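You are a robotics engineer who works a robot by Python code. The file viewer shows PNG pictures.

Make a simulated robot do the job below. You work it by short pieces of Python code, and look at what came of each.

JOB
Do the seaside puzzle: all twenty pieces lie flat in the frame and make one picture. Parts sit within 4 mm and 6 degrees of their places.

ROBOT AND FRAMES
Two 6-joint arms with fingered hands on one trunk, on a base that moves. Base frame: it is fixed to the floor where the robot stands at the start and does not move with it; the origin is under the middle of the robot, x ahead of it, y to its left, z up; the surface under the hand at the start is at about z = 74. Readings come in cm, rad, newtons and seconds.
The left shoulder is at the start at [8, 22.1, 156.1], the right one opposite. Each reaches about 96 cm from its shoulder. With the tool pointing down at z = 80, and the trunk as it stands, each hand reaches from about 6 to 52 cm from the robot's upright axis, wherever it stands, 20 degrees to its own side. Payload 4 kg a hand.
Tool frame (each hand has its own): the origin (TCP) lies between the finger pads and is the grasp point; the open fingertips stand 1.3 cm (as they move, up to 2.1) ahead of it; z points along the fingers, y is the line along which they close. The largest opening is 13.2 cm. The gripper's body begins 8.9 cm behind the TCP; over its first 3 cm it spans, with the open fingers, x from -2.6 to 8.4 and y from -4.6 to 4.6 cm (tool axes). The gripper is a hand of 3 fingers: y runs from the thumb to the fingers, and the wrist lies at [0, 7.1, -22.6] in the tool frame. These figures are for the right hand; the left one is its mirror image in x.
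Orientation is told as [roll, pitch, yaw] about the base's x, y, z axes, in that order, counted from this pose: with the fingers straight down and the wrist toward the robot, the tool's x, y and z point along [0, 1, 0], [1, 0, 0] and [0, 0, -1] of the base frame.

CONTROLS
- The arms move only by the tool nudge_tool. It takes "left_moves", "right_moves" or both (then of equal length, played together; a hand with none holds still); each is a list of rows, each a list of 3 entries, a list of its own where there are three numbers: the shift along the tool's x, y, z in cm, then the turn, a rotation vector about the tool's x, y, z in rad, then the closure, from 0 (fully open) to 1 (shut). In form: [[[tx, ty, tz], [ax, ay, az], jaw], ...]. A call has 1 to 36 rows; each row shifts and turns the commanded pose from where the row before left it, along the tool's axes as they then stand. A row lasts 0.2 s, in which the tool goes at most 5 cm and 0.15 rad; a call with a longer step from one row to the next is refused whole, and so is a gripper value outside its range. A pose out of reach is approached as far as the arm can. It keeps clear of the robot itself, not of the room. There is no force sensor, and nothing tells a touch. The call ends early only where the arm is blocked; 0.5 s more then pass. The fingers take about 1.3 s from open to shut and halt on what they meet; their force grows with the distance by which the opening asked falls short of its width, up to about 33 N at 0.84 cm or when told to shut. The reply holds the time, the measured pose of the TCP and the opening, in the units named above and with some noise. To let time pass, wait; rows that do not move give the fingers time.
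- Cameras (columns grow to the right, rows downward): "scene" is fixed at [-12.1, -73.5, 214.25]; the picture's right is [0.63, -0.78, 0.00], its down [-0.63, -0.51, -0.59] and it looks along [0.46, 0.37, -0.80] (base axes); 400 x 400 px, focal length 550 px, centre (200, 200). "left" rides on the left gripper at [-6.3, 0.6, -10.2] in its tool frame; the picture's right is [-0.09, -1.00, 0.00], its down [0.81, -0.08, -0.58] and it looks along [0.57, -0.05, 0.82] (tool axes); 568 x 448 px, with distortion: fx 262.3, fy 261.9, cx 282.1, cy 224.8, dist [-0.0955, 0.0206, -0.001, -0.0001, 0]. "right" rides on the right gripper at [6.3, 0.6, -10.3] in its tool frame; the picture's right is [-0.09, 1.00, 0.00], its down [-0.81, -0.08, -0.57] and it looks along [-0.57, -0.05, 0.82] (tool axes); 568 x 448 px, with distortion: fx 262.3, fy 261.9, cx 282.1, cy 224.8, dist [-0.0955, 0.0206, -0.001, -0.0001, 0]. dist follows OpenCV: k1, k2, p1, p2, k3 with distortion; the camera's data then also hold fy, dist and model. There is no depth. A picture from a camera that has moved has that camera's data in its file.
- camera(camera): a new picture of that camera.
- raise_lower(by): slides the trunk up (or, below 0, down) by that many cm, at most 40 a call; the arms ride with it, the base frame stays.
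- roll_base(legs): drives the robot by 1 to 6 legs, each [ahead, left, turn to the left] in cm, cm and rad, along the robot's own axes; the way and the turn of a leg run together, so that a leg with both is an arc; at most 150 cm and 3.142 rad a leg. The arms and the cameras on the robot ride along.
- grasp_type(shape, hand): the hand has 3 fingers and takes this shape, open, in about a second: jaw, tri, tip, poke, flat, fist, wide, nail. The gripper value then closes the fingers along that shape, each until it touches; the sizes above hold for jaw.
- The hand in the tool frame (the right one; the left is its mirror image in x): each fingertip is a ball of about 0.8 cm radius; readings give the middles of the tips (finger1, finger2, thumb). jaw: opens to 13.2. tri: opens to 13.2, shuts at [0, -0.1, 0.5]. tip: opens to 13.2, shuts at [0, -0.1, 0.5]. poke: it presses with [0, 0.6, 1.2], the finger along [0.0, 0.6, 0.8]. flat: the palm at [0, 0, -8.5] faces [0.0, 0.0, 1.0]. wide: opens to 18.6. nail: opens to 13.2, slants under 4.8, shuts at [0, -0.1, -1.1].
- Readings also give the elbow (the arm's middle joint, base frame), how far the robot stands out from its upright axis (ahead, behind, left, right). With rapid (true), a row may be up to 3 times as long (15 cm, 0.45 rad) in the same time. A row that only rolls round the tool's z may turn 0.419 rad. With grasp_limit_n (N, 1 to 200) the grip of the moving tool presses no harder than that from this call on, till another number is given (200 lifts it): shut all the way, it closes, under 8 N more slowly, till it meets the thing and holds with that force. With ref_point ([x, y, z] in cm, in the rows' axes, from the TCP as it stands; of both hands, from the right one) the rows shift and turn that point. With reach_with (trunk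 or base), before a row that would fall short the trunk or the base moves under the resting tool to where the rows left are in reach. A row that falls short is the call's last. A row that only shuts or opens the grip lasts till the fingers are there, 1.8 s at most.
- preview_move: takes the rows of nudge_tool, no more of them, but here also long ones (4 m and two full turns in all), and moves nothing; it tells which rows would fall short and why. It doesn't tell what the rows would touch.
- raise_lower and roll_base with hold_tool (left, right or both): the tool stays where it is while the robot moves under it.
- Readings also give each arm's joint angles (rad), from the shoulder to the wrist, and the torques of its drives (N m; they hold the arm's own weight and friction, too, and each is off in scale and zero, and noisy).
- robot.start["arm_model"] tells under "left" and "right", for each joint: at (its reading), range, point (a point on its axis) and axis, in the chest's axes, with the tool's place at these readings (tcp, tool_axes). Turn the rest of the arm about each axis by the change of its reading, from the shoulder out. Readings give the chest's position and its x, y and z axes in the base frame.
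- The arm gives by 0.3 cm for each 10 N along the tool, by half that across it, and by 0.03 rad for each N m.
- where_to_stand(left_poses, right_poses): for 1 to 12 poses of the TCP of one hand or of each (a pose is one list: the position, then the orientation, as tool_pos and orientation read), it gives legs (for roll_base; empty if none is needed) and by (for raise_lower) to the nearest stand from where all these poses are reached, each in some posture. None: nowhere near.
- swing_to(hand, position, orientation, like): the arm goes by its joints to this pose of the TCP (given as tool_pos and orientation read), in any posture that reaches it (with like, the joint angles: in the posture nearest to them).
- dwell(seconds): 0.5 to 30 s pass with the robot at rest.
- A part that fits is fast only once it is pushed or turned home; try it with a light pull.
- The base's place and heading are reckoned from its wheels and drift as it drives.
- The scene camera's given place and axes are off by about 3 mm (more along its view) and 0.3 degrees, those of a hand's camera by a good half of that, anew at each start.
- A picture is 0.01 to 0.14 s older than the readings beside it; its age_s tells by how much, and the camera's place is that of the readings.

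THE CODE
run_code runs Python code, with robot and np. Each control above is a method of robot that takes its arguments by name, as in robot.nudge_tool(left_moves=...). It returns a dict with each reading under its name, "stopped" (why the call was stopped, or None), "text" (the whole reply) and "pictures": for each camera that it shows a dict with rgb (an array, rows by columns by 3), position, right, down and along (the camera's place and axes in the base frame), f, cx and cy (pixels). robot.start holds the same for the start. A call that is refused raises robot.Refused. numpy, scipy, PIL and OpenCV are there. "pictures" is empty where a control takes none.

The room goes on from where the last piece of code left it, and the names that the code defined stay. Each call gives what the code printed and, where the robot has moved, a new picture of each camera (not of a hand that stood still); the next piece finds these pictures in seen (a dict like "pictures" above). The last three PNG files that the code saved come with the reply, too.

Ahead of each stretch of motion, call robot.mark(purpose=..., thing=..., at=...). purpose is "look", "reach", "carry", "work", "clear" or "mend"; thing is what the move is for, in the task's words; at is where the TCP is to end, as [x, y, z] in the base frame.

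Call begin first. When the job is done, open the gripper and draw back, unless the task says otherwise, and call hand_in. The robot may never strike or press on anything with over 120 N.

Request:
begin()

```text
The code runs in /workdir/runs/start0.
t: 0.0
left_tool_pos: [72.83, 22.04, 103.09]
left_orientation: [-0.001, -0.499, 0.0]
left_opening: 13.16
left_shape: jaw
left_fingertips: [[-1.21, 7.4, 0.46], [1.16, 7.4, 0.48], [0.02, -7.48, 0.41]]
left_joint angles: [0.0, 0.639, 0.0, 0.99, 0.0, -1.824, 0.0]
left_joint torques: [-0.17, 18.21, -0.01, 8.0, -0.17, -0.04, 0.12]
left_elbow: [33.31, 22.02, 128.33]
right_tool_pos: [63.33, -29.88, 98.82]
right_orientation: [0.0, 0.002, 0.0]
right_opening: 13.17
right_shape: jaw
right_fingertips: [[1.19, 7.41, 0.52], [-1.14, 7.34, 0.53], [0.07, -7.49, 0.38]]
right_joint angles: [0.124, 0.824, 0.0, 0.511, -0.089, -2.026, -0.134]
right_joint torques: [0.01, 17.61, -0.58, 5.93, 0.0, -0.04, 0.27]
right_elbow: [37.79, -25.56, 133.63]
trunk travel left (down, up): [-81.3, 2.7]
robot x, y, heading: [0.21, 0.06, -0.004]
stands out: [80.7, 29.0, 29.2, 34.2]
chest position: [0.53, 0.01, 156.01]
chest axes: [[1.0, 0.0, -0.0038], [0.0, 1.0, 0.0002], [0.0038, -0.0002, 1.0]]
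at 0 s; pictures: scene, right, left
```

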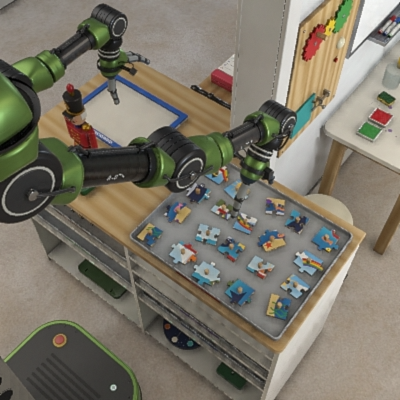

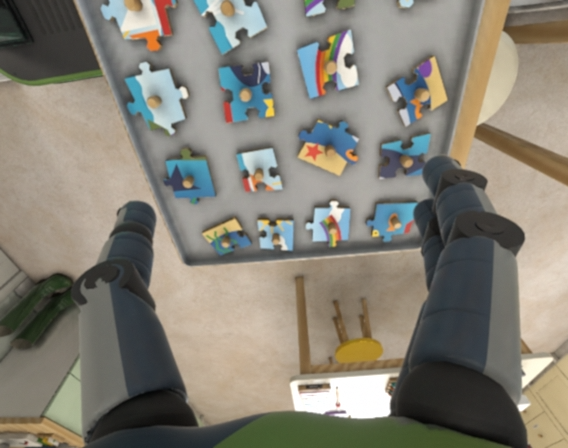

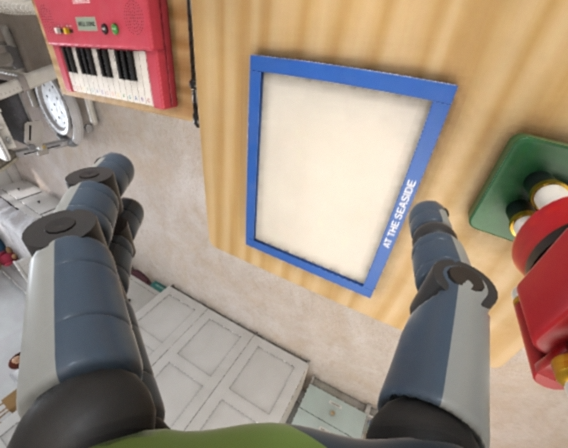

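```python
import cv2, json
from PIL import Image
st=robot.start
print(st.keys())
for k,p in st['pictures'].items():
    print(k,{a:(b if a!='rgb' else b.shape) for a,b in p.items()})
print(st['arm_model'])
def up(rgb,name,s=3,box=None):
    im=rgb if box is None else rgb[box[1]:box[3],box[0]:box[2]]
    im=cv2.resize(np.ascontiguousarray(im),None,fx=s,fy=s,interpolation=cv2.INTER_CUBIC)
    Image.fromarray(im).save(name)
up(st['pictures']['scene']['rgb'],'s.png',3)
up(st['pictures']['right']['rgb'],'r.png',2.5)
up(st['pictures']['left']['rgb'],'l.png',2.5)
```

```text
dict_keys(['stopped', 'text', 't', 'left_tool_pos', 'left_orientation', 'left_opening', 'left_shape', 'left_fingertips', 'left_joint angles', 'left_joint torques', 'left_elbow', 'right_tool_pos', 'right_orientation', 'right_opening', 'right_shape', 'right_fingertips', 'right_joint angles', 'right_joint torques', 'right_elbow', 'trunk travel left (down, up)', 'robot x, y, heading', 'stands out', 'chest position', 'chest axes', 'pictures', 'arm_model'])
scene {'position': array([-12.1 , -73.5 , 214.25]), 'right': array([ 0.6282, -0.778 ,  0.    ]), 'down': array([-0.626 , -0.5055, -0.5939]), 'along': array([ 0.462 ,  0.3731, -0.8046]), 'f': 549.5, 'cx': 200.0, 'cy': 200.0, 'age_s': 0.104, 'rgb': (400, 400, 3)}
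right {'position': array([ 64.01, -23.53, 109.16]), 'right': array([ 0.9956, -0.0938, -0.0015]), 'down': array([-0.0758, -0.8142,  0.5756]), 'along': array([-0.0552, -0.5729, -0.8178]), 'f': 262.3, 'cx': 282.1, 'cy': 224.8, 'fy': 261.9, 'dist': array([-0.0955,  0.0206, -0.001 , -0.0001,  0.    ]), 'model': 'radial', 'age_s': 0.036, 'rgb': (448, 568, 3)}
left {'position': array([ 68.42,  15.74, 112.34]), 'right': array([-0.8748, -0.0911, -0.4758]), 'down': array([-0.3402,  0.8148,  0.4694]), 'along': array([ 0.345 ,  0.5724, -0.7438]), 'f': 262.3, 'cx': 282.1, 'cy': 224.8, 'fy': 261.9, 'dist': array([-0.0955,  0.0206, -0.001 , -0.0001,  0.    ]), 'model': 'radial', 'age_s': 0.04, 'rgb': (448, 568, 3)}
{'left': {'at': [0.0, 0.63931, 0.0, 0.98995, 0.0, -1.82474, 0.00017], 'range': [[-1.8675, 1.8675], [-1.15192, 2.16421], [0.0, 0.0], [0.03491, 2.56563], [-2.86234, 2.86234], [-2.00713, 2.00713], [-3.00197, 3.00197]], 'point': [[7.37, 22.12, 10.4], [7.41, 22.12, 0.04], [14.16, 22.12, -8.97], [32.93, 22.11, -27.7], [44.09, 22.11, -30.8], [67.31, 22.11, -29.36], [65.97, 22.11, -36.23]], 'axis': [[-0.0038, 0.0002, 1.0], [0.0, -1.0, 0.0002], [0.0, 0.0, 0.0], [0.0, -1.0, 0.0002], [-0.9981, 0.0, -0.0621], [0.0, -1.0, 0.0002], [0.1906, 0.0002, 0.9817]], 'slides': [False, False, False, False, False, False, False], 'tcp': [72.06, 22.11, -52.52], 'tool_axes': [[-0.0001, 1.0, -0.0001], [0.8745, 0.0002, 0.485], [0.485, 0.0, -0.8745]]}, 'right': {'at': [0.12409, 0.82397, 0.0, 0.51121, -0.08831, -2.02563, -0.13439], 'range': [[-1.8675, 1.8675], [-1.15192, 2.16421], [0.0, 0.0], [0.03491, 2.56563], [-2.86234, 2.86234], [-2.00713, 2.00713], [-3.00197, 3.00197]], 'point': [[7.37, -22.05, 10.41], [7.41, -22.05, 0.05], [15.63, -23.07, -7.56], [37.36, -25.78, -22.53], [47.07, -26.99, -28.74], [69.53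, -29.79, -34.08], [65.06, -29.79, -39.47]], 'axis': [[0.0038, -0.0002, -1.0], [-0.1238, -0.9923, -0.0002], [0.0, 0.0, 0.0], [-0.1238, -0.9923, -0.0002], [0.9658, -0.1204, -0.2298], [-0.1032, -0.991, 0.0857], [-0.6381, -0.0001, -0.7699]], 'slides': [False, False, False, False, False, False, False], 'tcp': [62.59, -29.79, -56.69], 'tool_axes': [[0.0, 1.0, -0.0001], [1.0, 0.0, 0.0061], [0.0061, -0.0001, -1.0]]}}
at 0 s; pictures: s.png, r.png, l.png
```

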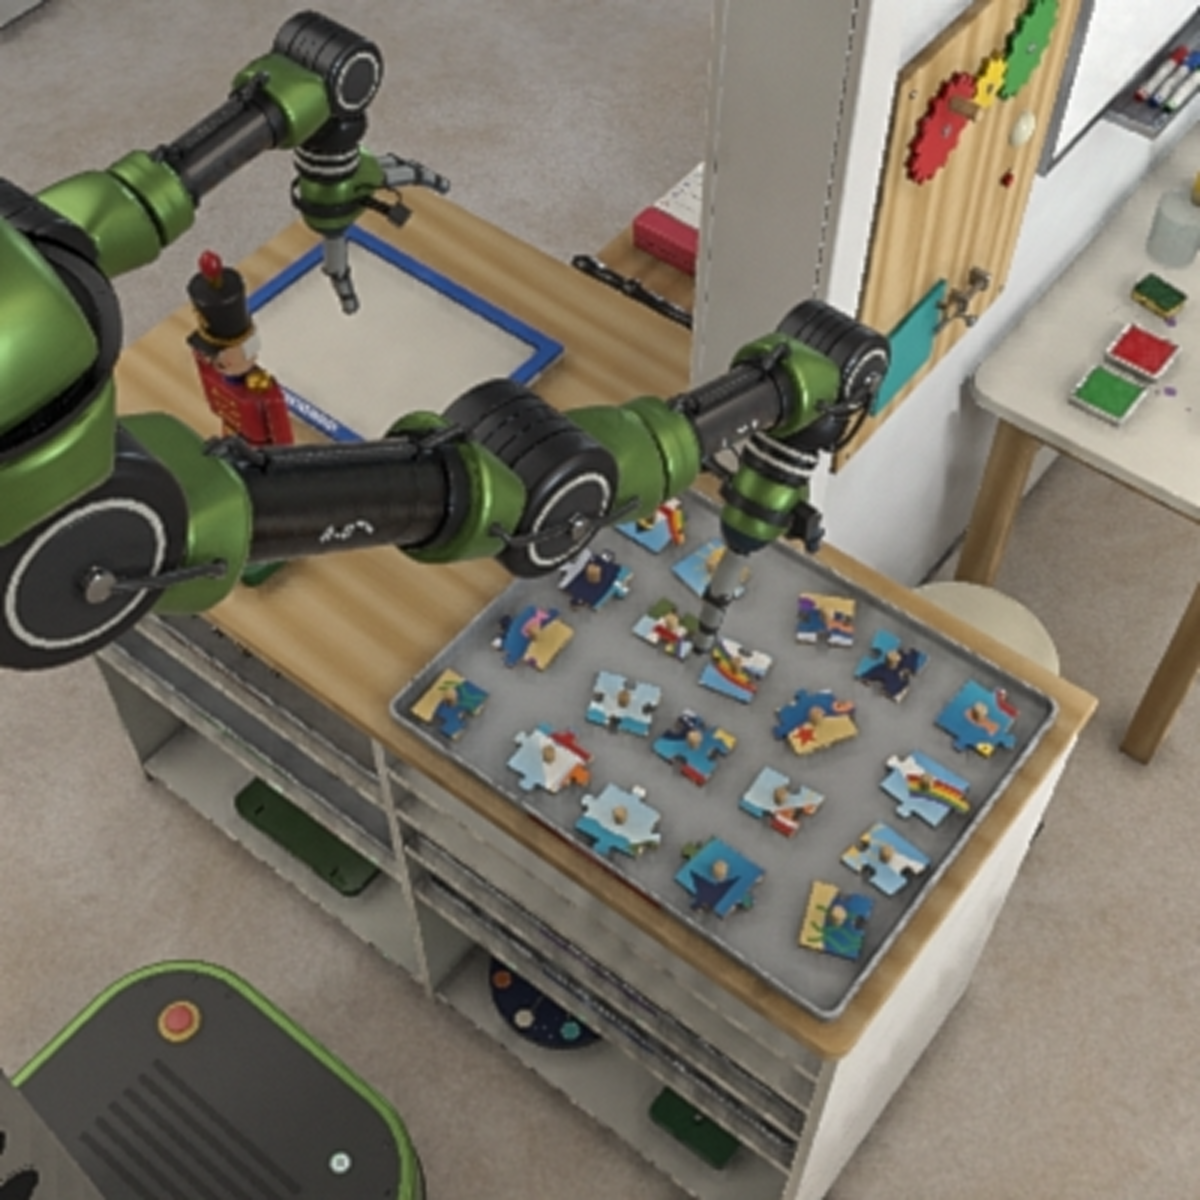

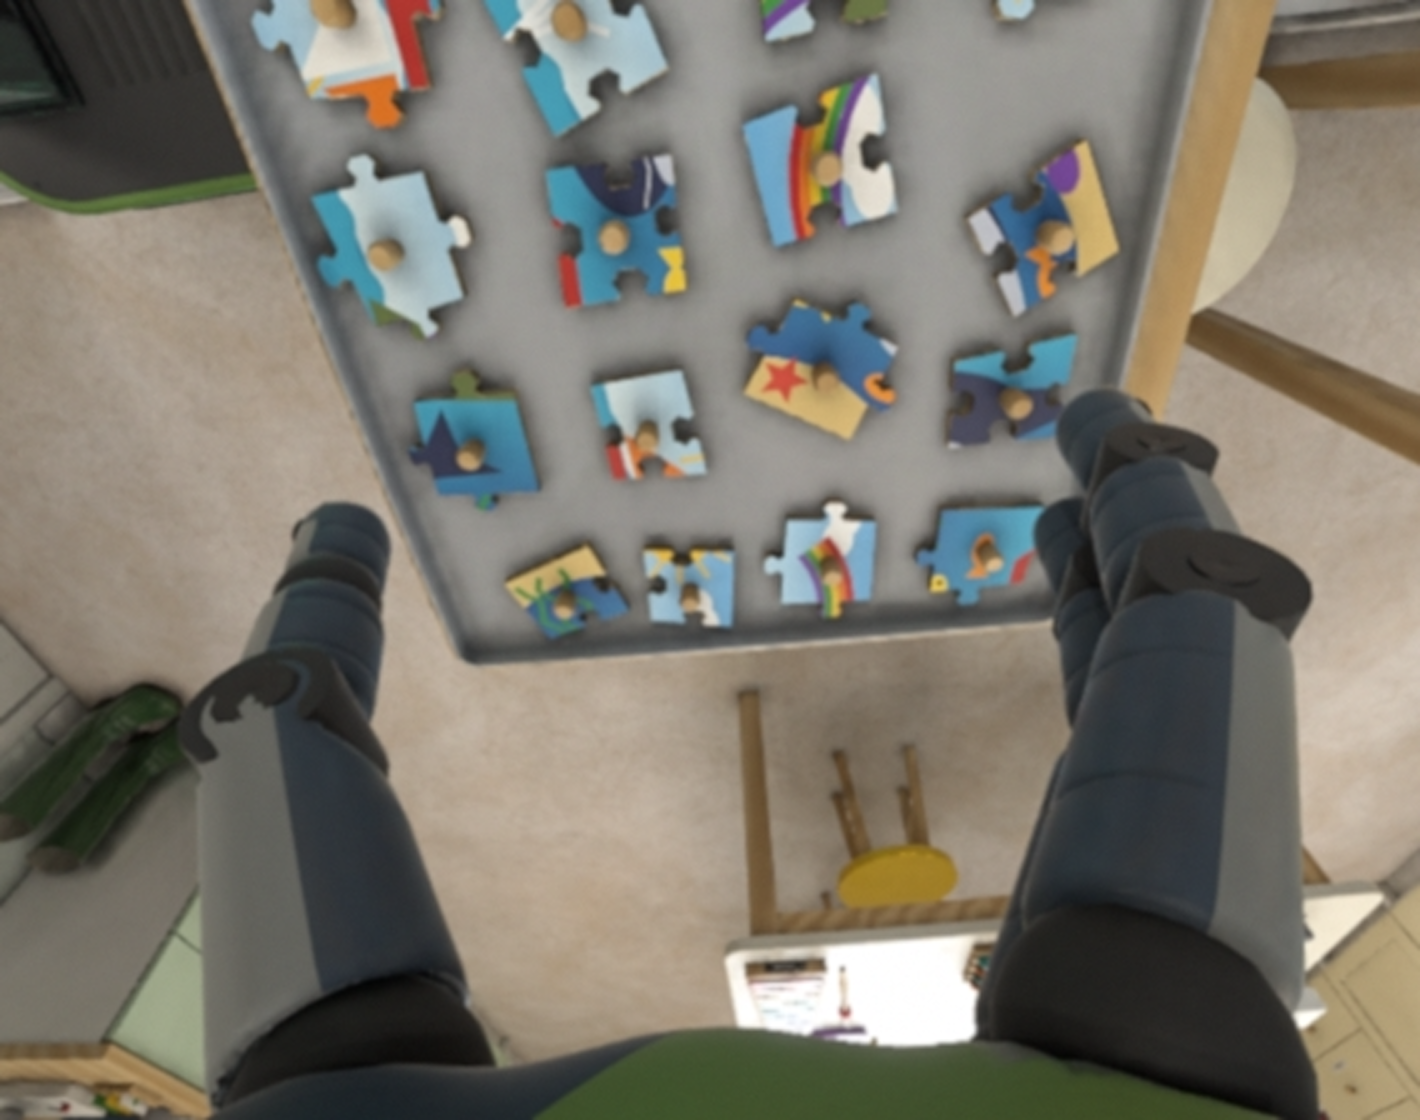

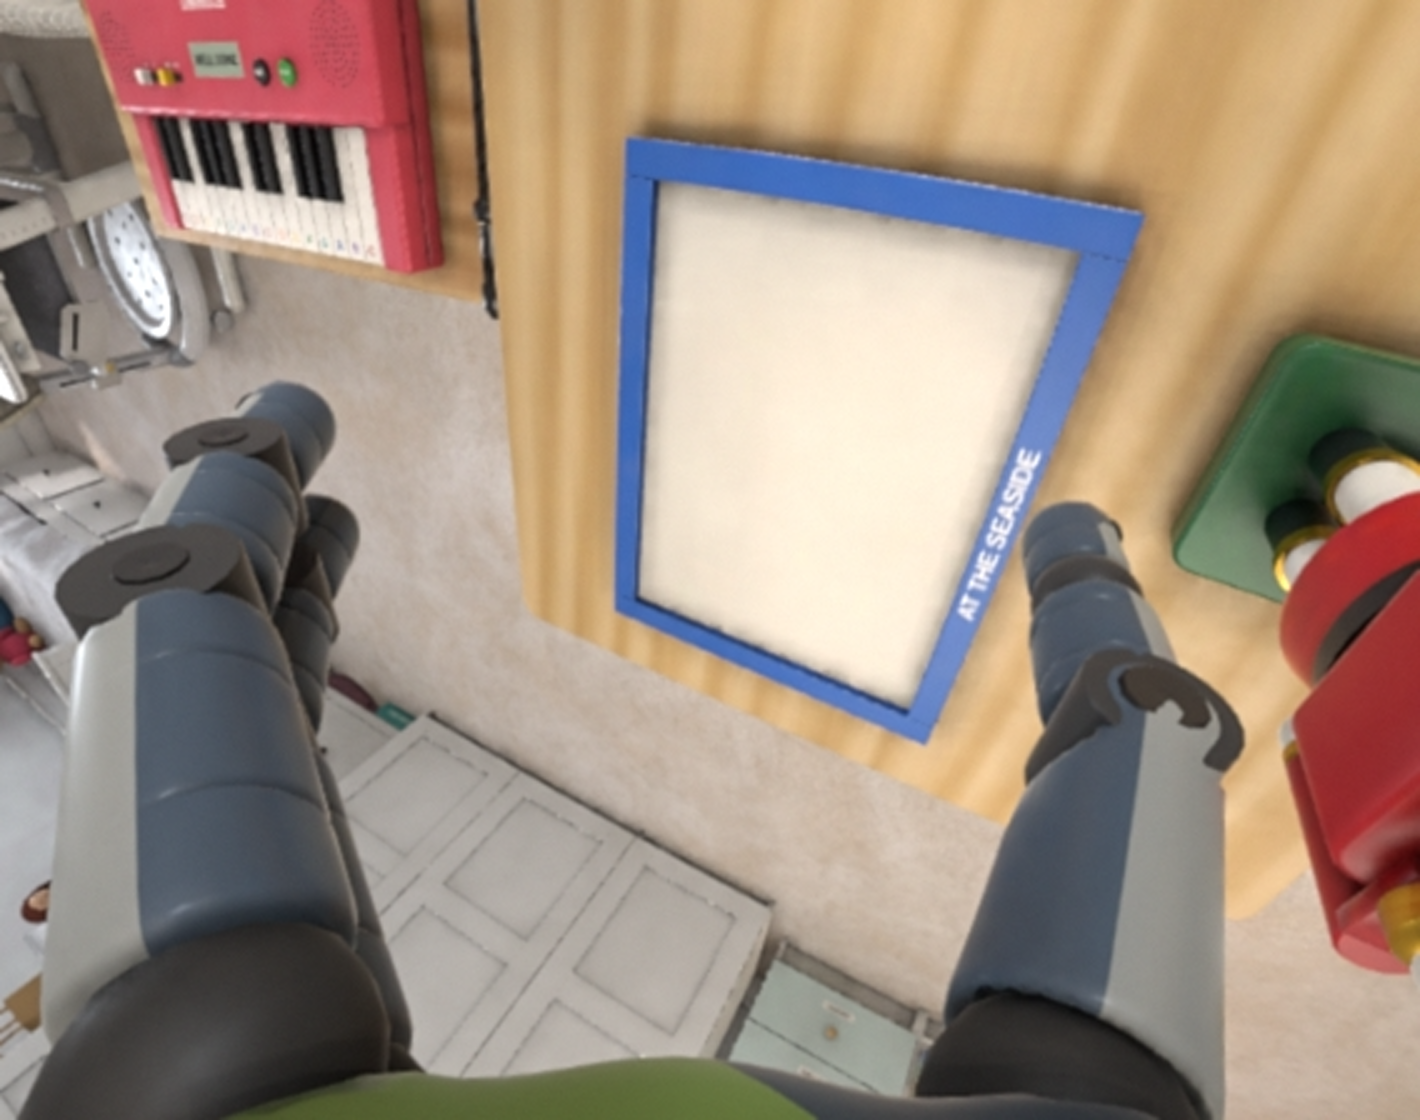

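```python
from scipy.spatial.transform import Rotation as Rot
def proj(p,P):
    P=np.asarray(P,float); d=P-np.asarray(p['position'])
    X=d@p['right'];Y=d@p['down'];Z=d@p['along']
    x=X/Z;y=Y/Z
    if 'dist' in p and p['dist'] is not None:
        k1,k2,p1,p2,k3=p['dist']; r2=x*x+y*y
        r2c=np.minimum(r2,3.0)
        rad=1+k1*r2c+k2*r2c**2+k3*r2c**3
        x,y=x*rad+2*p1*x*y+p2*(r2+2*x*x), y*rad+p1*(r2+2*y*y)+2*p2*x*y
    u=p['f']*x+p['cx']; v=p.get('fy',p['f'])*y+p['cy']
    u=np.where(Z>0,u,-1e4)
    return np.stack([u,v],-1)
def ray(p,uv):
    uv=np.asarray(uv,float).reshape(-1,2)
    K=np.array([[p['f'],0,p['cx']],[0,p.get('fy',p['f']),p['cy']],[0,0,1.]])
    D=np.array(p['dist'],float) if 'dist' in p else np.zeros(5)
    n=cv2.undistortPointsIter(uv.reshape(-1,1,2),K,D,None,None,(cv2.TERM_CRITERIA_COUNT|cv2.TERM_CRITERIA_EPS,50,1e-9)).reshape(-1,2)
    d=n[:,:1]*p['right']+n[:,1:]*p['down']+p['along']
    return d/np.linalg.norm(d,axis=1,keepdims=True)
def back(p,uv,z):
    d=ray(p,uv); o=np.asarray(p['position'])
    return o+d*((z-o[2])/d[:,2])[:,None]
def ortho(p,xr,yr,z,s=20,interp=cv2.INTER_CUBIC):
    # image up = +x, image right = -y
    xs=xr[1]-(np.arange(int((xr[1]-xr[0])*s))+.5)/s
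    ys=yr[1]-(np.arange(int((yr[1]-yr[0])*s))+.5)/s
    X,Y=np.meshgrid(xs,ys,indexing='ij')
    uv=proj(p,np.stack([X,Y,np.full_like(X,z)],-1)).astype(np.float32)
    return cv2.remap(np.ascontiguousarray(p['rgb']),uv[...,0],uv[...,1],interp)
def grid(im,xr,yr,s,step=5):
    im=im.copy()
    for x in np.arange(np.ceil(xr[0]/step)*step,xr[1],step):
        r=int((xr[1]-x)*s); cv2.line(im,(0,r),(12,r),(255,0,0),1); cv2.putText(im,'%g'%x,(14,r+4),0,.45,(255,0,0),1)
        for y in np.arange(np.ceil(yr[0]/step)*step,yr[1],step):
            c=int((yr[1]-y)*s); cv2.drawMarker(im,(c,r),(255,0,0),cv2.MARKER_CROSS,6,1)
    for y in np.arange(np.ceil(yr[0]/step)*step,yr[1],step):
        c=int((yr[1]-y)*s); cv2.line(im,(c,0),(c,12),(255,0,0),1); cv2.putText(im,'%g'%y,(c-12,26),0,.45,(255,0,0),1)
    return im
def save(im,n): Image.fromarray(im).save(n)
P0=st['pictures']
xr=(25,110);yr=(-80,65)
save(grid(ortho(P0['scene'],xr,yr,74.5,10),xr,yr,10,10),'o1.png')
xr=(35,95);yr=(-75,-10)
save(grid(ortho(P0['right'],xr,yr,75,20),xr,yr,20),'o2.png')
xr=(40,100);yr=(0,65)
save(grid(ortho(P0['left'],xr,yr,75,20),xr,yr,20),'o3.png')
```

```text
at 0 s; pictures: o1.png, o2.png, o3.png
```

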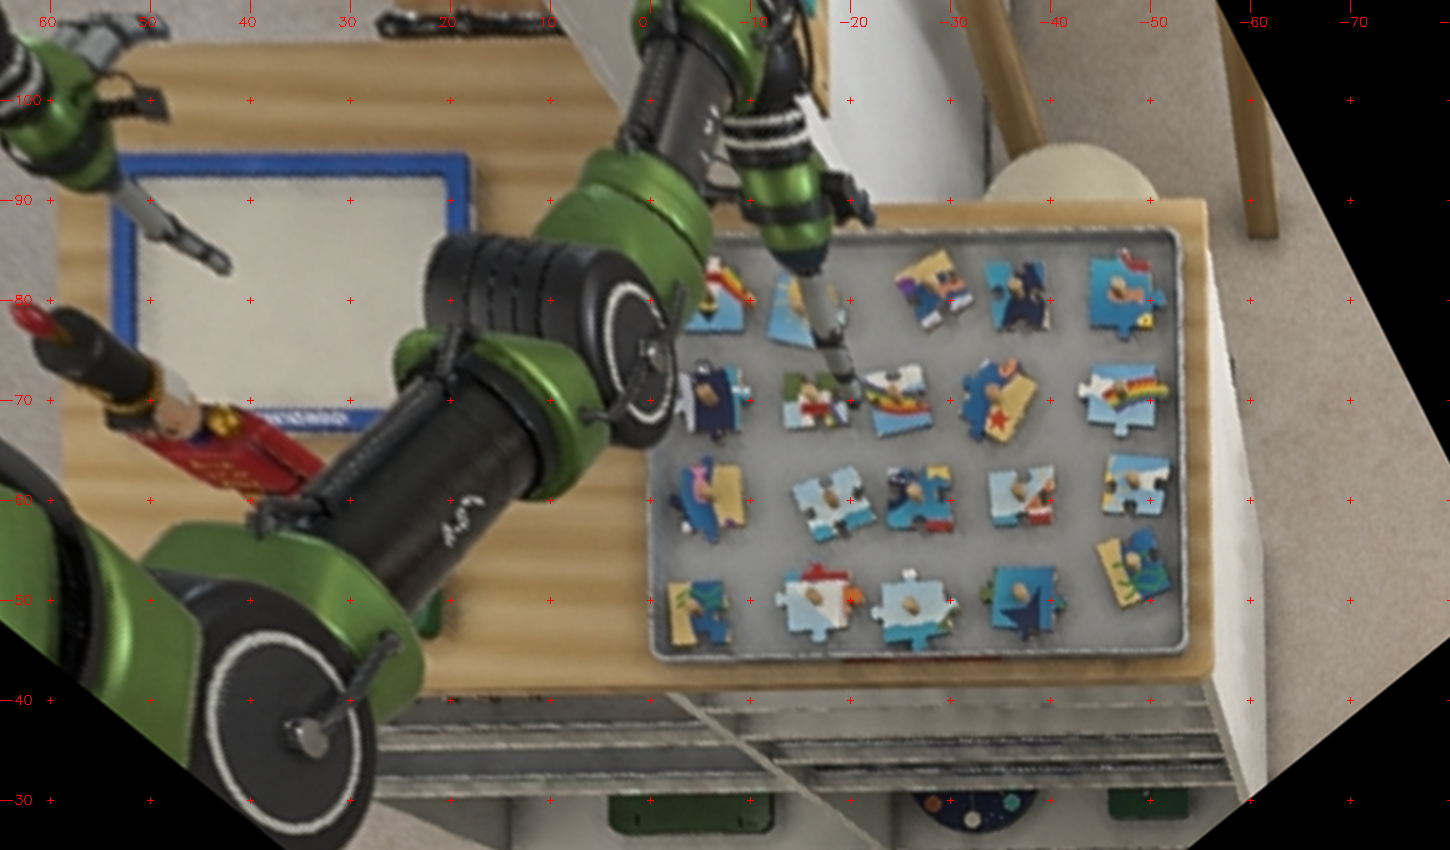

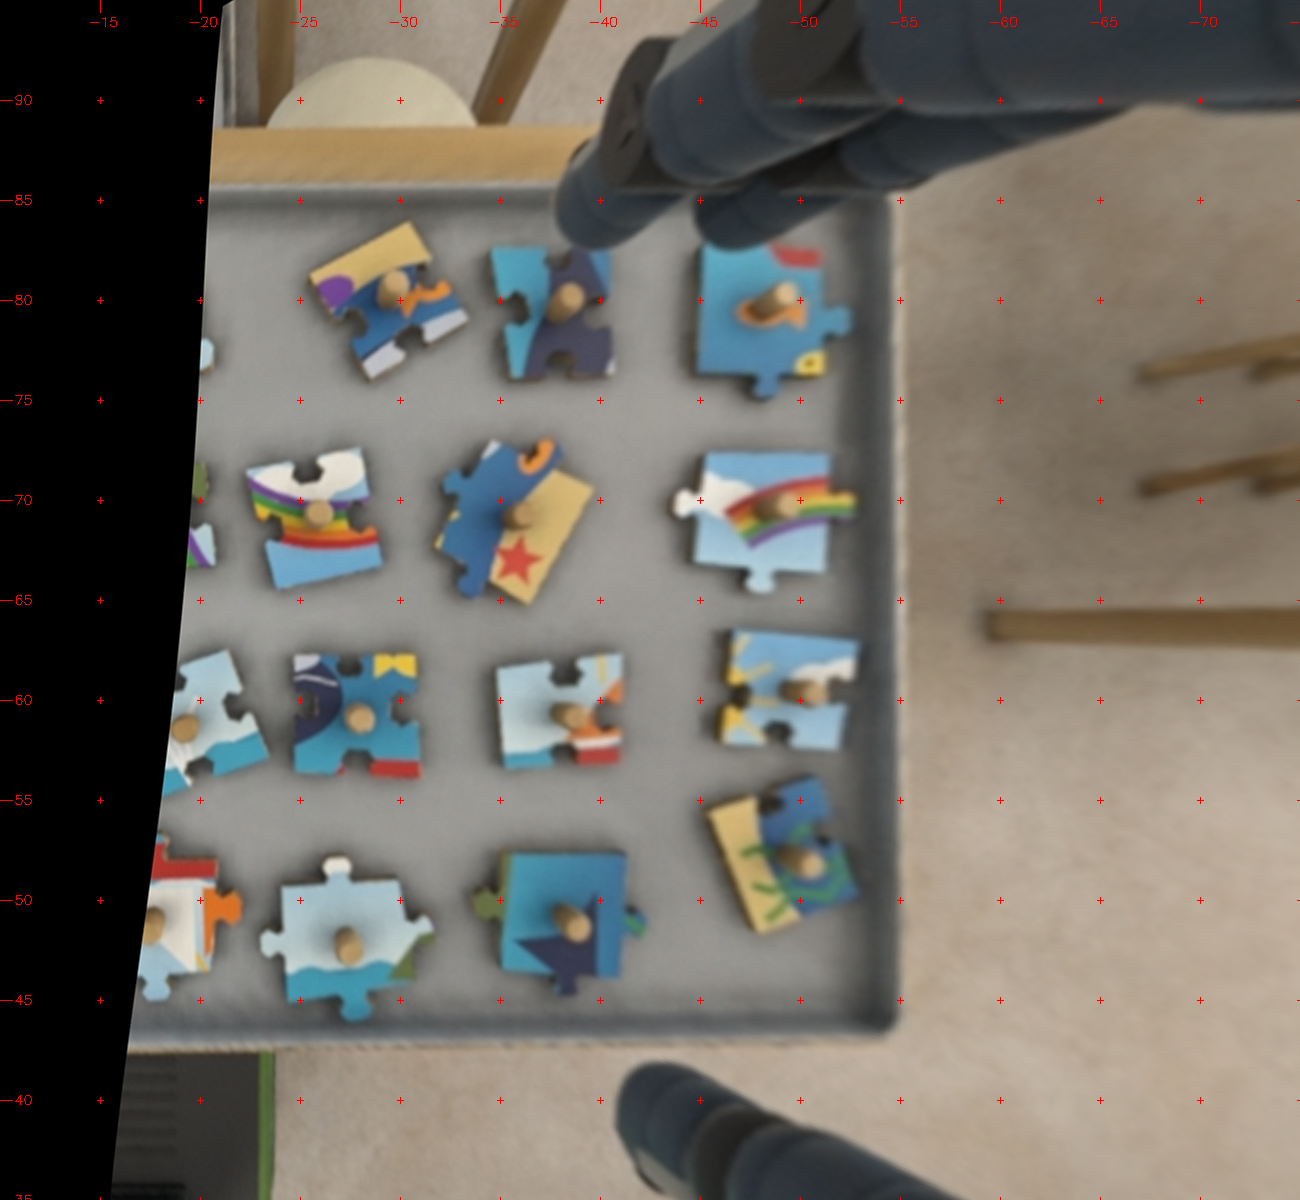

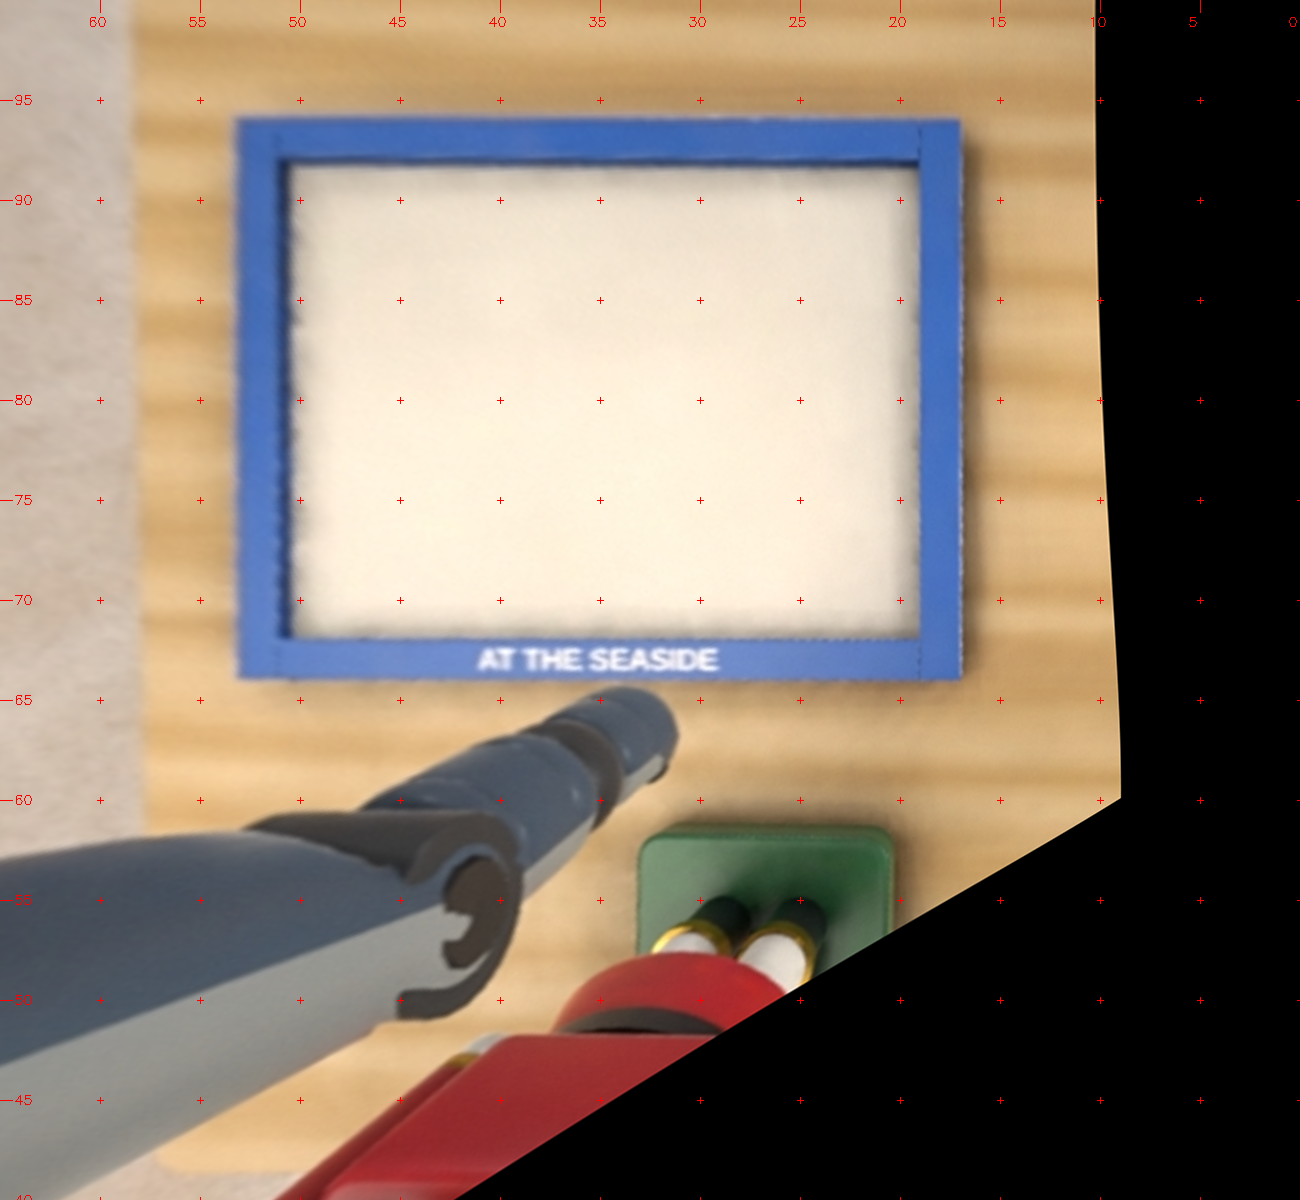

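```python
def shot(name,n=4):
    ps=[robot.camera(camera=name)['pictures'][name] for i in range(n)]
    p=dict(ps[0]); p['rgb']=np.clip(np.mean([q['rgb'].astype(float) for q in ps],0)+.5,0,255).astype(np.uint8)
    p['position']=np.mean([q['position'] for q in ps],0)
    M=np.mean([np.stack([q['right'],q['down'],q['along']],1) for q in ps],0); U,_,Vt=np.linalg.svd(M); M=U@Vt
    p['right'],p['down'],p['along']=M[:,0],M[:,1],M[:,2]
    p['all']=[(q['position'],q['along']) for q in ps]
    return p
r=robot.camera(camera='right'); print(r['text'])
S0=shot('scene',6); R0=shot('right',6); L0=shot('left',6)
for a in R0['all']: print(a)
# soldier
def vert_hit(p,uv,xy):
    d=ray(p,uv)[0];o=p['position']; t=((np.array(xy)-o[:2])@d[:2])/(d[:2]@d[:2]); return o+t*d
print('soldier top',vert_hit(S0,[210/3,252/3],(52.5,26.5)),'hat top',vert_hit(S0,[215/3,285/3],(52.5,26.5)))
print('wall floor',back(S0,[[1050/3,468/3],[1020/3,505/3],[945/3,580/3]],0))
up(S0['rgb'],'s.png',5,(180,0,400,240))
up(S0['rgb'],'s2.png',6,(20,40,200,220))
```

```text
taken
(array([ 64.01, -23.53, 109.16]), array([-0.0552, -0.5729, -0.8178]))
(array([ 64.01, -23.53, 109.16]), array([-0.0552, -0.5729, -0.8178]))
(array([ 64.01, -23.53, 109.16]), array([-0.0552, -0.5729, -0.8178]))
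(array([ 64.01, -23.53, 109.16]), array([-0.0552, -0.5729, -0.8178]))
(array([ 64.01, -23.53, 109.16]), array([-0.0552, -0.5729, -0.8178]))
(array([ 64.01, -23.53, 109.16]), array([-0.0552, -0.5729, -0.8178]))
soldier top [ 54.23282942  25.33704047 113.1262466 ] hat top [ 53.99936699  25.49890602 109.21349408]
wall floor [[ 1.81379274e+02 -1.65626331e+01  0.00000000e+00]
 [ 1.70944508e+02 -1.67652292e+01 -2.84217094e-14]
 [ 1.49410242e+02 -1.53557602e+01  0.00000000e+00]]
at 0 s; pictures: s.png, s2.png
```

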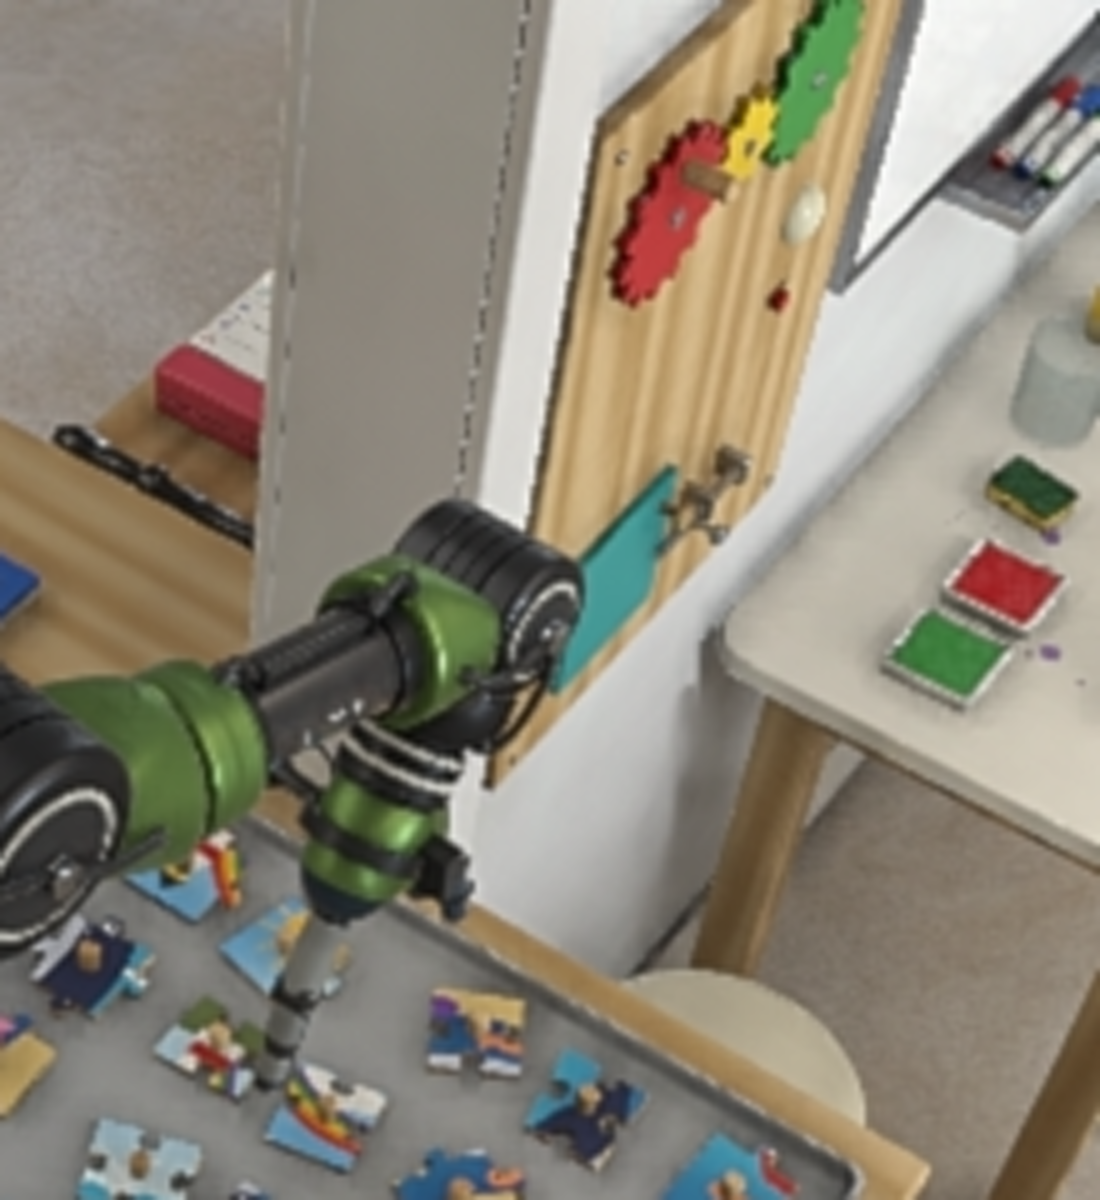

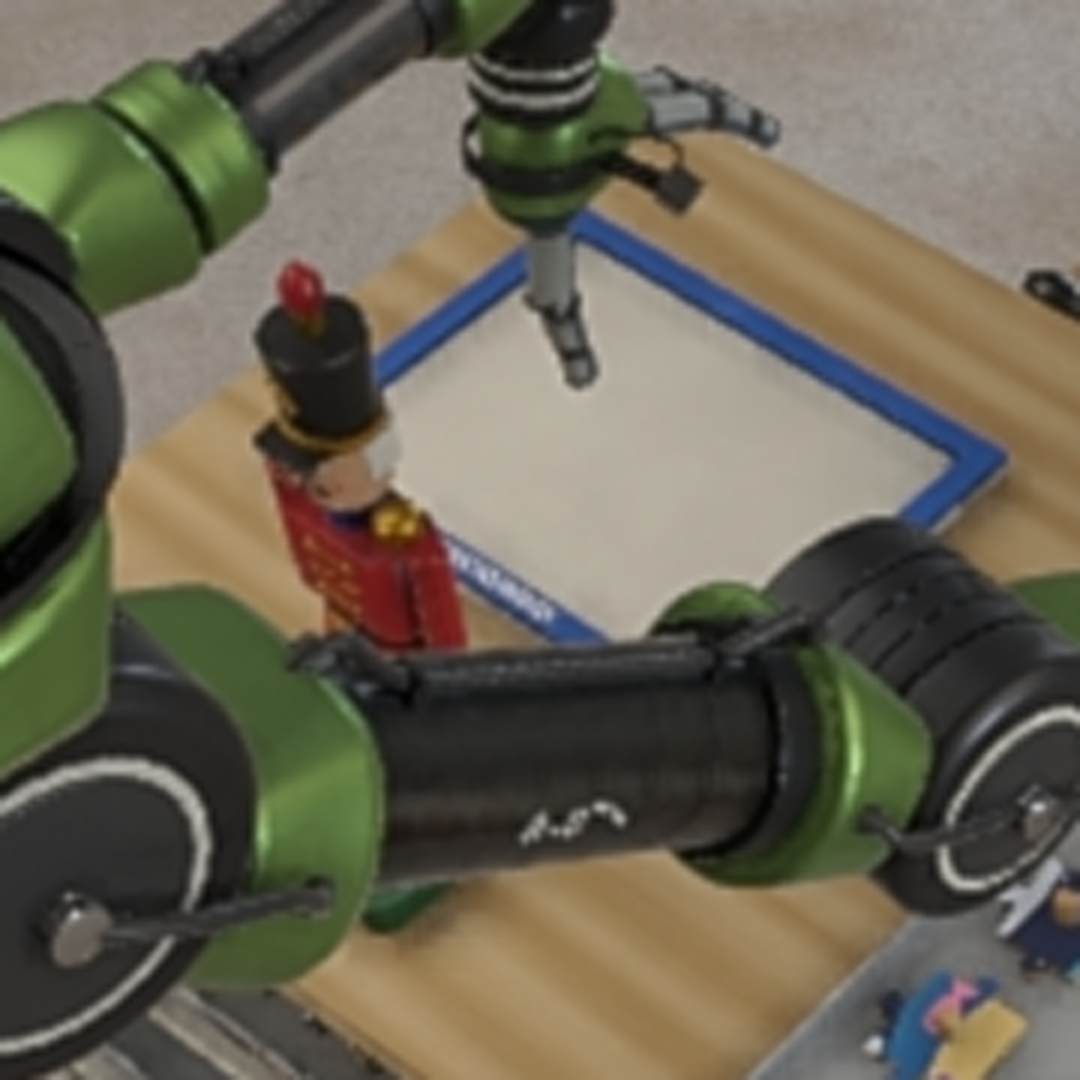

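```python
import time
def plane_y(p,uv,y):
    d=ray(p,uv);o=p['position']; return o+d*((y-o[1])/d[:,1])[:,None]
def plane_x(p,uv,x):
    d=ray(p,uv);o=p['position']; return o+d*((x-o[0])/d[:,0])[:,None]
c=plane_y(S0,[[180+552/5,0],[180+480/5,500/5],[180+448/5,860/5]],-16.3);print('corner',c)
print('left edge',plane_x(S0,[[180+290/5,0],[180+252/5,620/5]],c[:,0].mean()))
print('board',plane_y(S0,[[180+600/5,125/5],[180+492/5,788/5]],-18))
for z in (20,28,36):
    pts=np.array([[185,962],[250,985],[330,1045],[395,1110],[420,1170],[100,995],[30,1065]])/3
    print(z,back(S0,pts,z).round(1)[:,:2].tolist())
xr=(-10,60);yr=(-45,45)
save(grid(ortho(S0,xr,yr,28,12),xr,yr,12,10),'o1.png')
up(S0['rgb'],'s2.png',6,(0,220,220,400))
```

```text
corner [[ 93.64482407 -16.3        135.8037861 ]
 [ 93.96181706 -16.3        102.79883062]
 [ 97.13629147 -16.3         66.76047517]]
left edge [[ 9.49143109e+01 -5.69738786e-02  1.28376343e+02]
 [ 9.49143109e+01 -1.29479590e-01  8.17197951e+01]]
board [[ 97.59199229 -18.         127.21881447]
 [ 98.49130835 -18.          74.38629856]]
20 [[22.5, 21.6], [25.5, 13.0], [26.2, -0.2], [25.3, -11.9], [21.9, -19.0], [12.8, 26.6], [1.5, 26.3]]
28 [[21.0, 17.7], [23.9, 9.5], [24.6, -3.2], [23.8, -14.4], [20.5, -21.3], [11.8, 22.5], [1.0, 22.2]]
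36 [[19.6, 13.8], [22.4, 5.9], [23.0, -6.2], [22.2, -17.0], [19.1, -23.5], [10.8, 18.4], [0.4, 18.1]]
at 0 s; pictures: o1.png, s2.png
```

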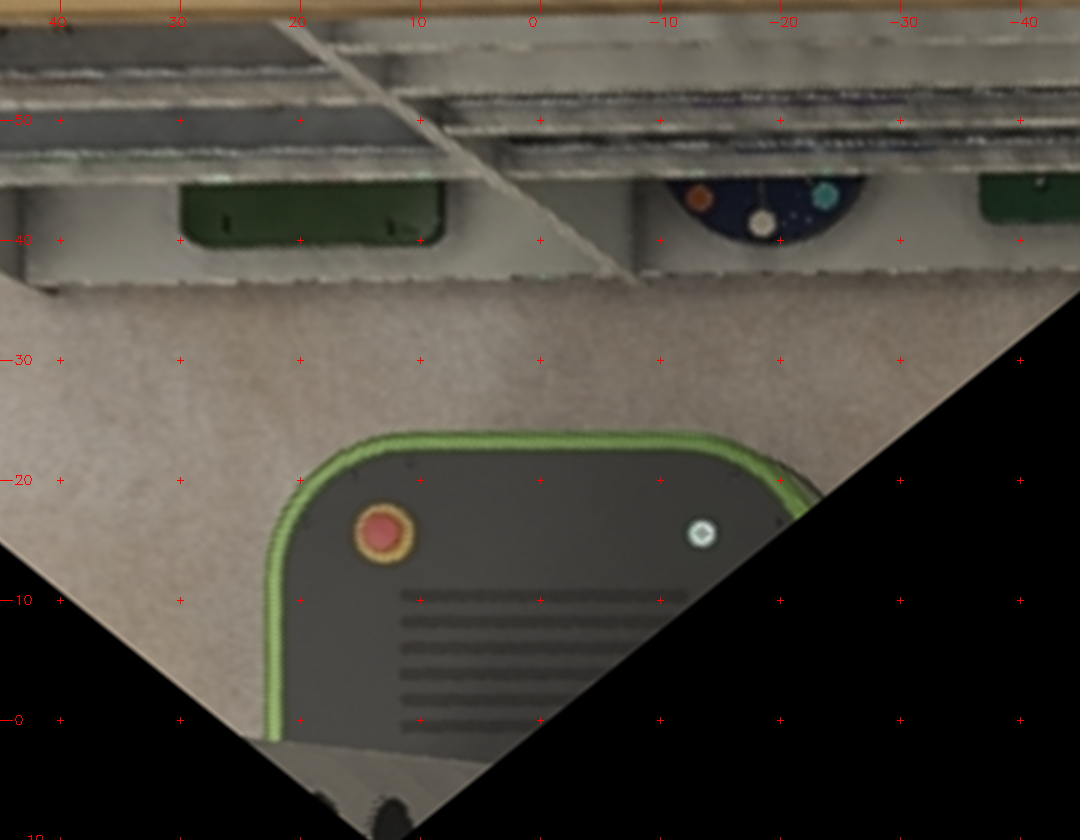

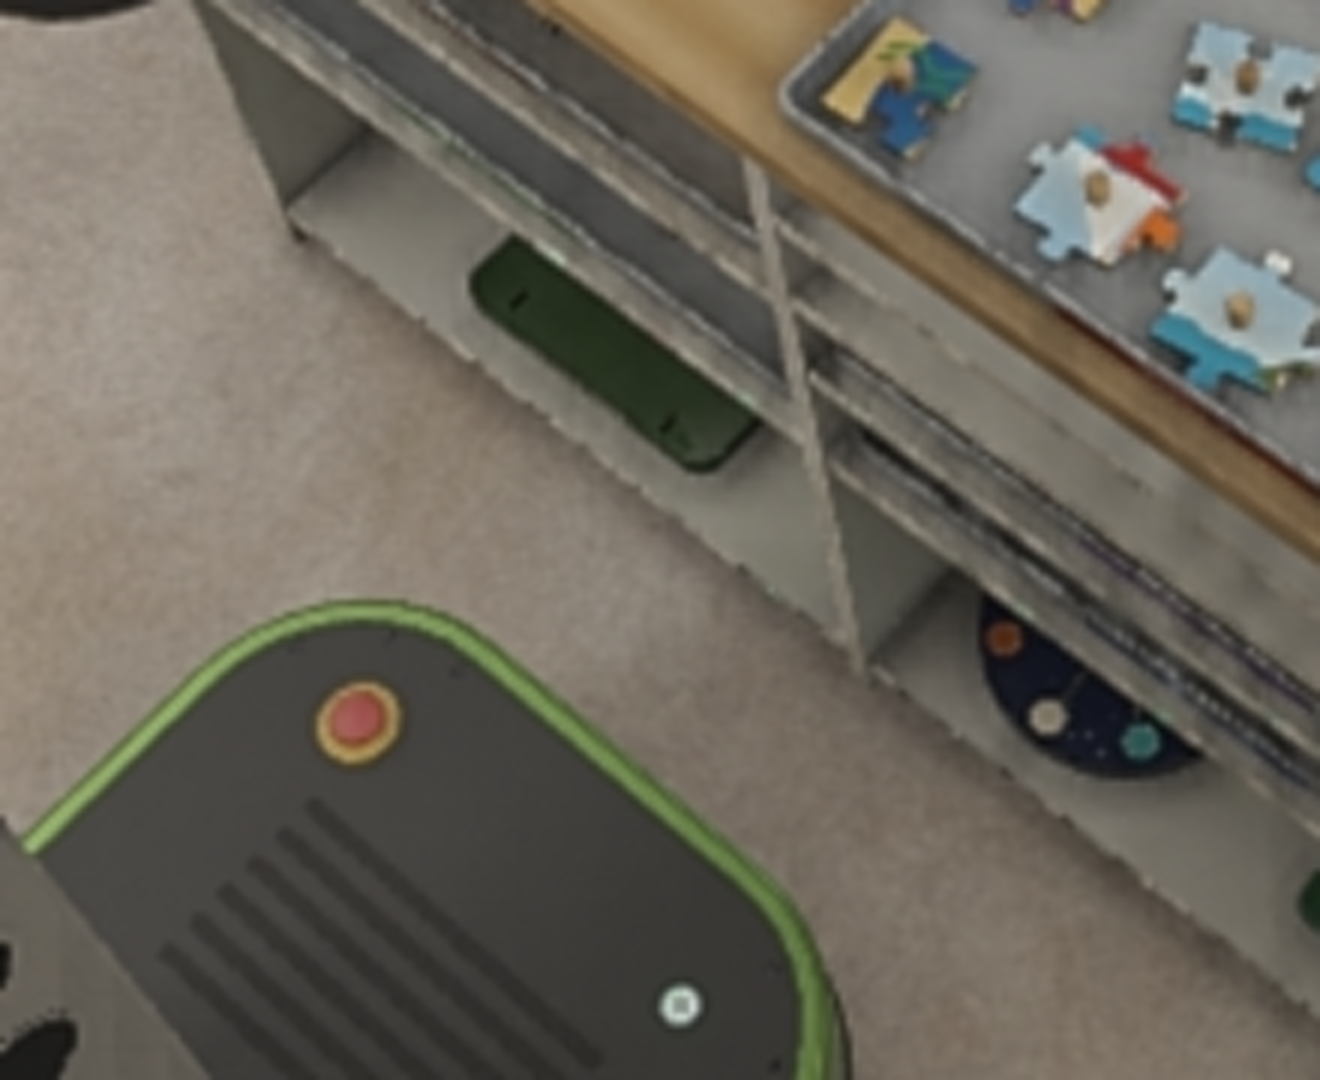

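```python
lib = r'''
import numpy as np
from scipy.spatial.transform import Rotation as Rot
Rdown=np.array([[0,1,0],[1,0,0],[0,0,-1.]])
def Rz(a): c,s=np.cos(a),np.sin(a); return np.array([[c,-s,0],[s,c,0],[0,0,1.]])
def Ry(a): c,s=np.cos(a),np.sin(a); return np.array([[c,0,s],[0,1,0],[-s,0,c]])
def Rx(a): c,s=np.cos(a),np.sin(a); return np.array([[1,0,0],[0,c,-s],[0,s,c]])
def Rof(o): return Rz(o[2])@Ry(o[1])@Rx(o[0])@Rdown
def rpy(R): return Rot.from_matrix(R@Rdown.T).as_euler('xyz')
def wrap(a): return (a+np.pi)%(2*np.pi)-np.pi
LIM=np.array([[-1.8675,1.8675],[-1.15192,2.16421],[0.03491,2.56563],[-2.86234,2.86234],[-2.00713,2.00713],[-3.00197,3.00197]])
_S=np.array([7.41,22.12,0.04]);_E=np.array([32.93,22.11,-27.7]);_W=np.array([67.31,22.11,-29.36])
L1=np.linalg.norm(_E-_S);L2=np.linalg.norm(_W-_E)
_d1=np.arctan2(27.74,25.52);_d2=np.arctan2(1.66,34.38)
_Rt=np.array([[0,1,0],[0.8745,0,0.485],[0.485,0,-0.8745]]).T
WT=_Rt.T@(_W-np.array([72.06,22.11,-52.52]))
_f0=-np.arctan2(0.0621,0.9981)
# forearm frame F: x along the forearm (outward); R = F Rx(-q5) Ry(-q6) Rx(-q7) RT0
RT0=Ry(-1.82474)@Ry(_f0).T@_Rt
MIR=np.diag([1,-1,1.]);MT=np.diag([-1,1,1.])
def ik(hand,stand,p,R):
    """stand=(bx,by,heading,chest z). returns q(6), points dict (world) or None"""
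    B=Rz(stand[2]);o=np.array([stand[0],stand[1],stand[3]])
    W=p+R@WT; w=B.T@(W-o); Rl=B.T@R
    if hand=='right': w=MIR@w; Rl=MIR@Rl@MT
    d=w-_S; h=np.hypot(d[0],d[1]); D=np.hypot(h,d[2])
    if D>L1+L2-1e-6 or D<10: return None
    q1=np.arctan2(d[1],d[0]); dep=np.arctan2(-d[2],h)
    a1=np.arccos((L1*L1+D*D-L2*L2)/(2*L1*D)); a2=np.arccos((L2*L2+D*D-L1*L1)/(2*L2*D))
    u=dep+a1; f=dep-a2
    q2=0.63931-(u-_d1); q4=0.98995+((u-f)-(_d1-_d2))
    F=Rz(q1)@Ry(_f0+f-_d2)
    M=F.T@Rl@RT0.T   # Rx(a)Ry(b)Rx(c), b=-q6>0
    b=np.arccos(np.clip(M[0,0],-1,1)); a=np.arctan2(M[1,0],-M[2,0]); c=np.arctan2(M[0,1],M[0,2])
    q=np.array([q1,q2,q4,-a,-b,-c])
    e=_S+Rz(q1)@np.array([L1*np.cos(u),0,-L1*np.sin(u)])
    eu=_S+Rz(q1)@np.array([37.5*np.cos(u+.101),0,-37.5*np.sin(u+.101)])
    ef=w-34.2*F[:,0]
    pts=np.array([_S,e,eu,ef])
    if hand=='right': pts=pts@MIR
    pts=pts@B.T+o
    return q,dict(S=pts[0],E=pts[1],EU=pts[2],EF=pts[3],W=W,D=D)
def spheres(hand,P,p,R,op=3.):
    C=[];r=[]
    def seg(a,b,r0,r1,n):
        for t in np.linspace(0,1,n): C.append(a+(b-a)*t); r.append(r0+(r1-r0)*t)
    seg(P['S'],P['S']+(P['EU']-P['S'])*.35,8.5,6,4)
    seg(P['S']+(P['EU']-P['S'])*.42,P['S']+(P['EU']-P['S'])*.88,5.2,5.2,7)
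    seg(P['E'],P['E'],7.5,7.5,1)
    seg(P['EF']+(P['W']-P['EF'])*.12,P['W'],4.8,4.2,12)
    seg(P['W'],P['W'],6,6,1)
    seg(P['W'],p+R@np.array([0,0,-12.]),5,5,5)
    sx=1 if hand=='right' else -1
    seg(p+R@np.array([sx*6.5,.6,-11.]),p,3,3,1)
    for s in (-1,1): seg(p+R@np.array([0,s*4,-8.]),p+R@np.array([0,s*(op/2+1.5),-3]),2.5,2.5,3)
    return np.array(C),np.array(r)
def dbox(C,lo,hi):
    d=np.maximum(np.maximum(lo-C,C-hi),0); return np.linalg.norm(d,axis=1)
SOL=np.array([53.2,26.3])
def dsold(C):
    rad=np.linalg.norm(C[:,:2]-SOL,axis=1)
    d1=np.hypot(np.maximum(rad-3.2,0),np.maximum(C[:,2]-110,0))
    d2=np.linalg.norm(C-np.array([SOL[0]-1.2,SOL[1],112.]),axis=1)-2
    d3=dbox(C,np.array([SOL[0]-3,SOL[1]-6,74]),np.array([SOL[0]+3,SOL[1]+6,98]))
    d4=dbox(C,np.array([46,20,74]),np.array([59,33.3,76.5]))
    d5=np.linalg.norm(C-np.array([SOL[0]-3,SOL[1],103.]),axis=1)-2.3
    return np.minimum.reduce([d1,d2,d3,d4,d5])
def clear(hand,stand,P,p,R,op=3.):
    C,r=spheres(hand,P,p,R,op)
    s=(dsold(C)-r).min()
    w=(dbox(C,np.array([91,-19,0]),np.array([300,0.5,300]))-r).min()
    t=(dbox(C[:25],np.array([41,-56,0]),np.array([106,58,77]))-r[:25]).min()
    # own trunk column
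    B=Rz(stand[2]); l=(C[6:]-np.array([stand[0],stand[1],stand[3]]))@B
    b=(dbox(l,np.array([-29,-13,-200]),np.array([11,13,20]))-r[6:]).min()
    return s,w,t,b
def margin(q): return np.minimum(q-LIM[:,0],LIM[:,1]-q)
'''
open('kin.py','w').write(lib); exec(lib)
print(WT,L1,L2)
for h in ('left','right'):
    stand=(0.53,0.01,0,156.01)
    p=np.array(st[h+'_tool_pos']);R=Rof(st[h+'_orientation'])
    q,P=ik(h,stand,p,R); print(h,q.round(3),st[h+'_joint angles'],P['E'].round(1),st[h+'_elbow'],np.round(clear(h,stand,P,p,R,13),1))
```

```text
[  0.         7.078725 -22.55717 ] 37.693210263918886 34.4200522951375
left [-1.000e-03  6.560e-01  9.500e-01  1.000e-03 -1.809e+00  1.000e-03] [0.0, 0.639, 0.0, 0.99, 0.0, -1.824, 0.0] [ 33.9  22.1 128.7] [33.31, 22.02, 128.33] [ 6.3 22.4 43.3  8. ]
right [ 0.124  0.892  0.36  -0.086 -1.951 -0.127] [0.124, 0.824, 0.0, 0.511, -0.089, -2.026, -0.134] [ 39.3 -26.  135.6] [37.79, -25.56, 133.63] [42.9 17.2 38.4 12. ]
at 0 s; pictures: none, as the robot has not moved
```

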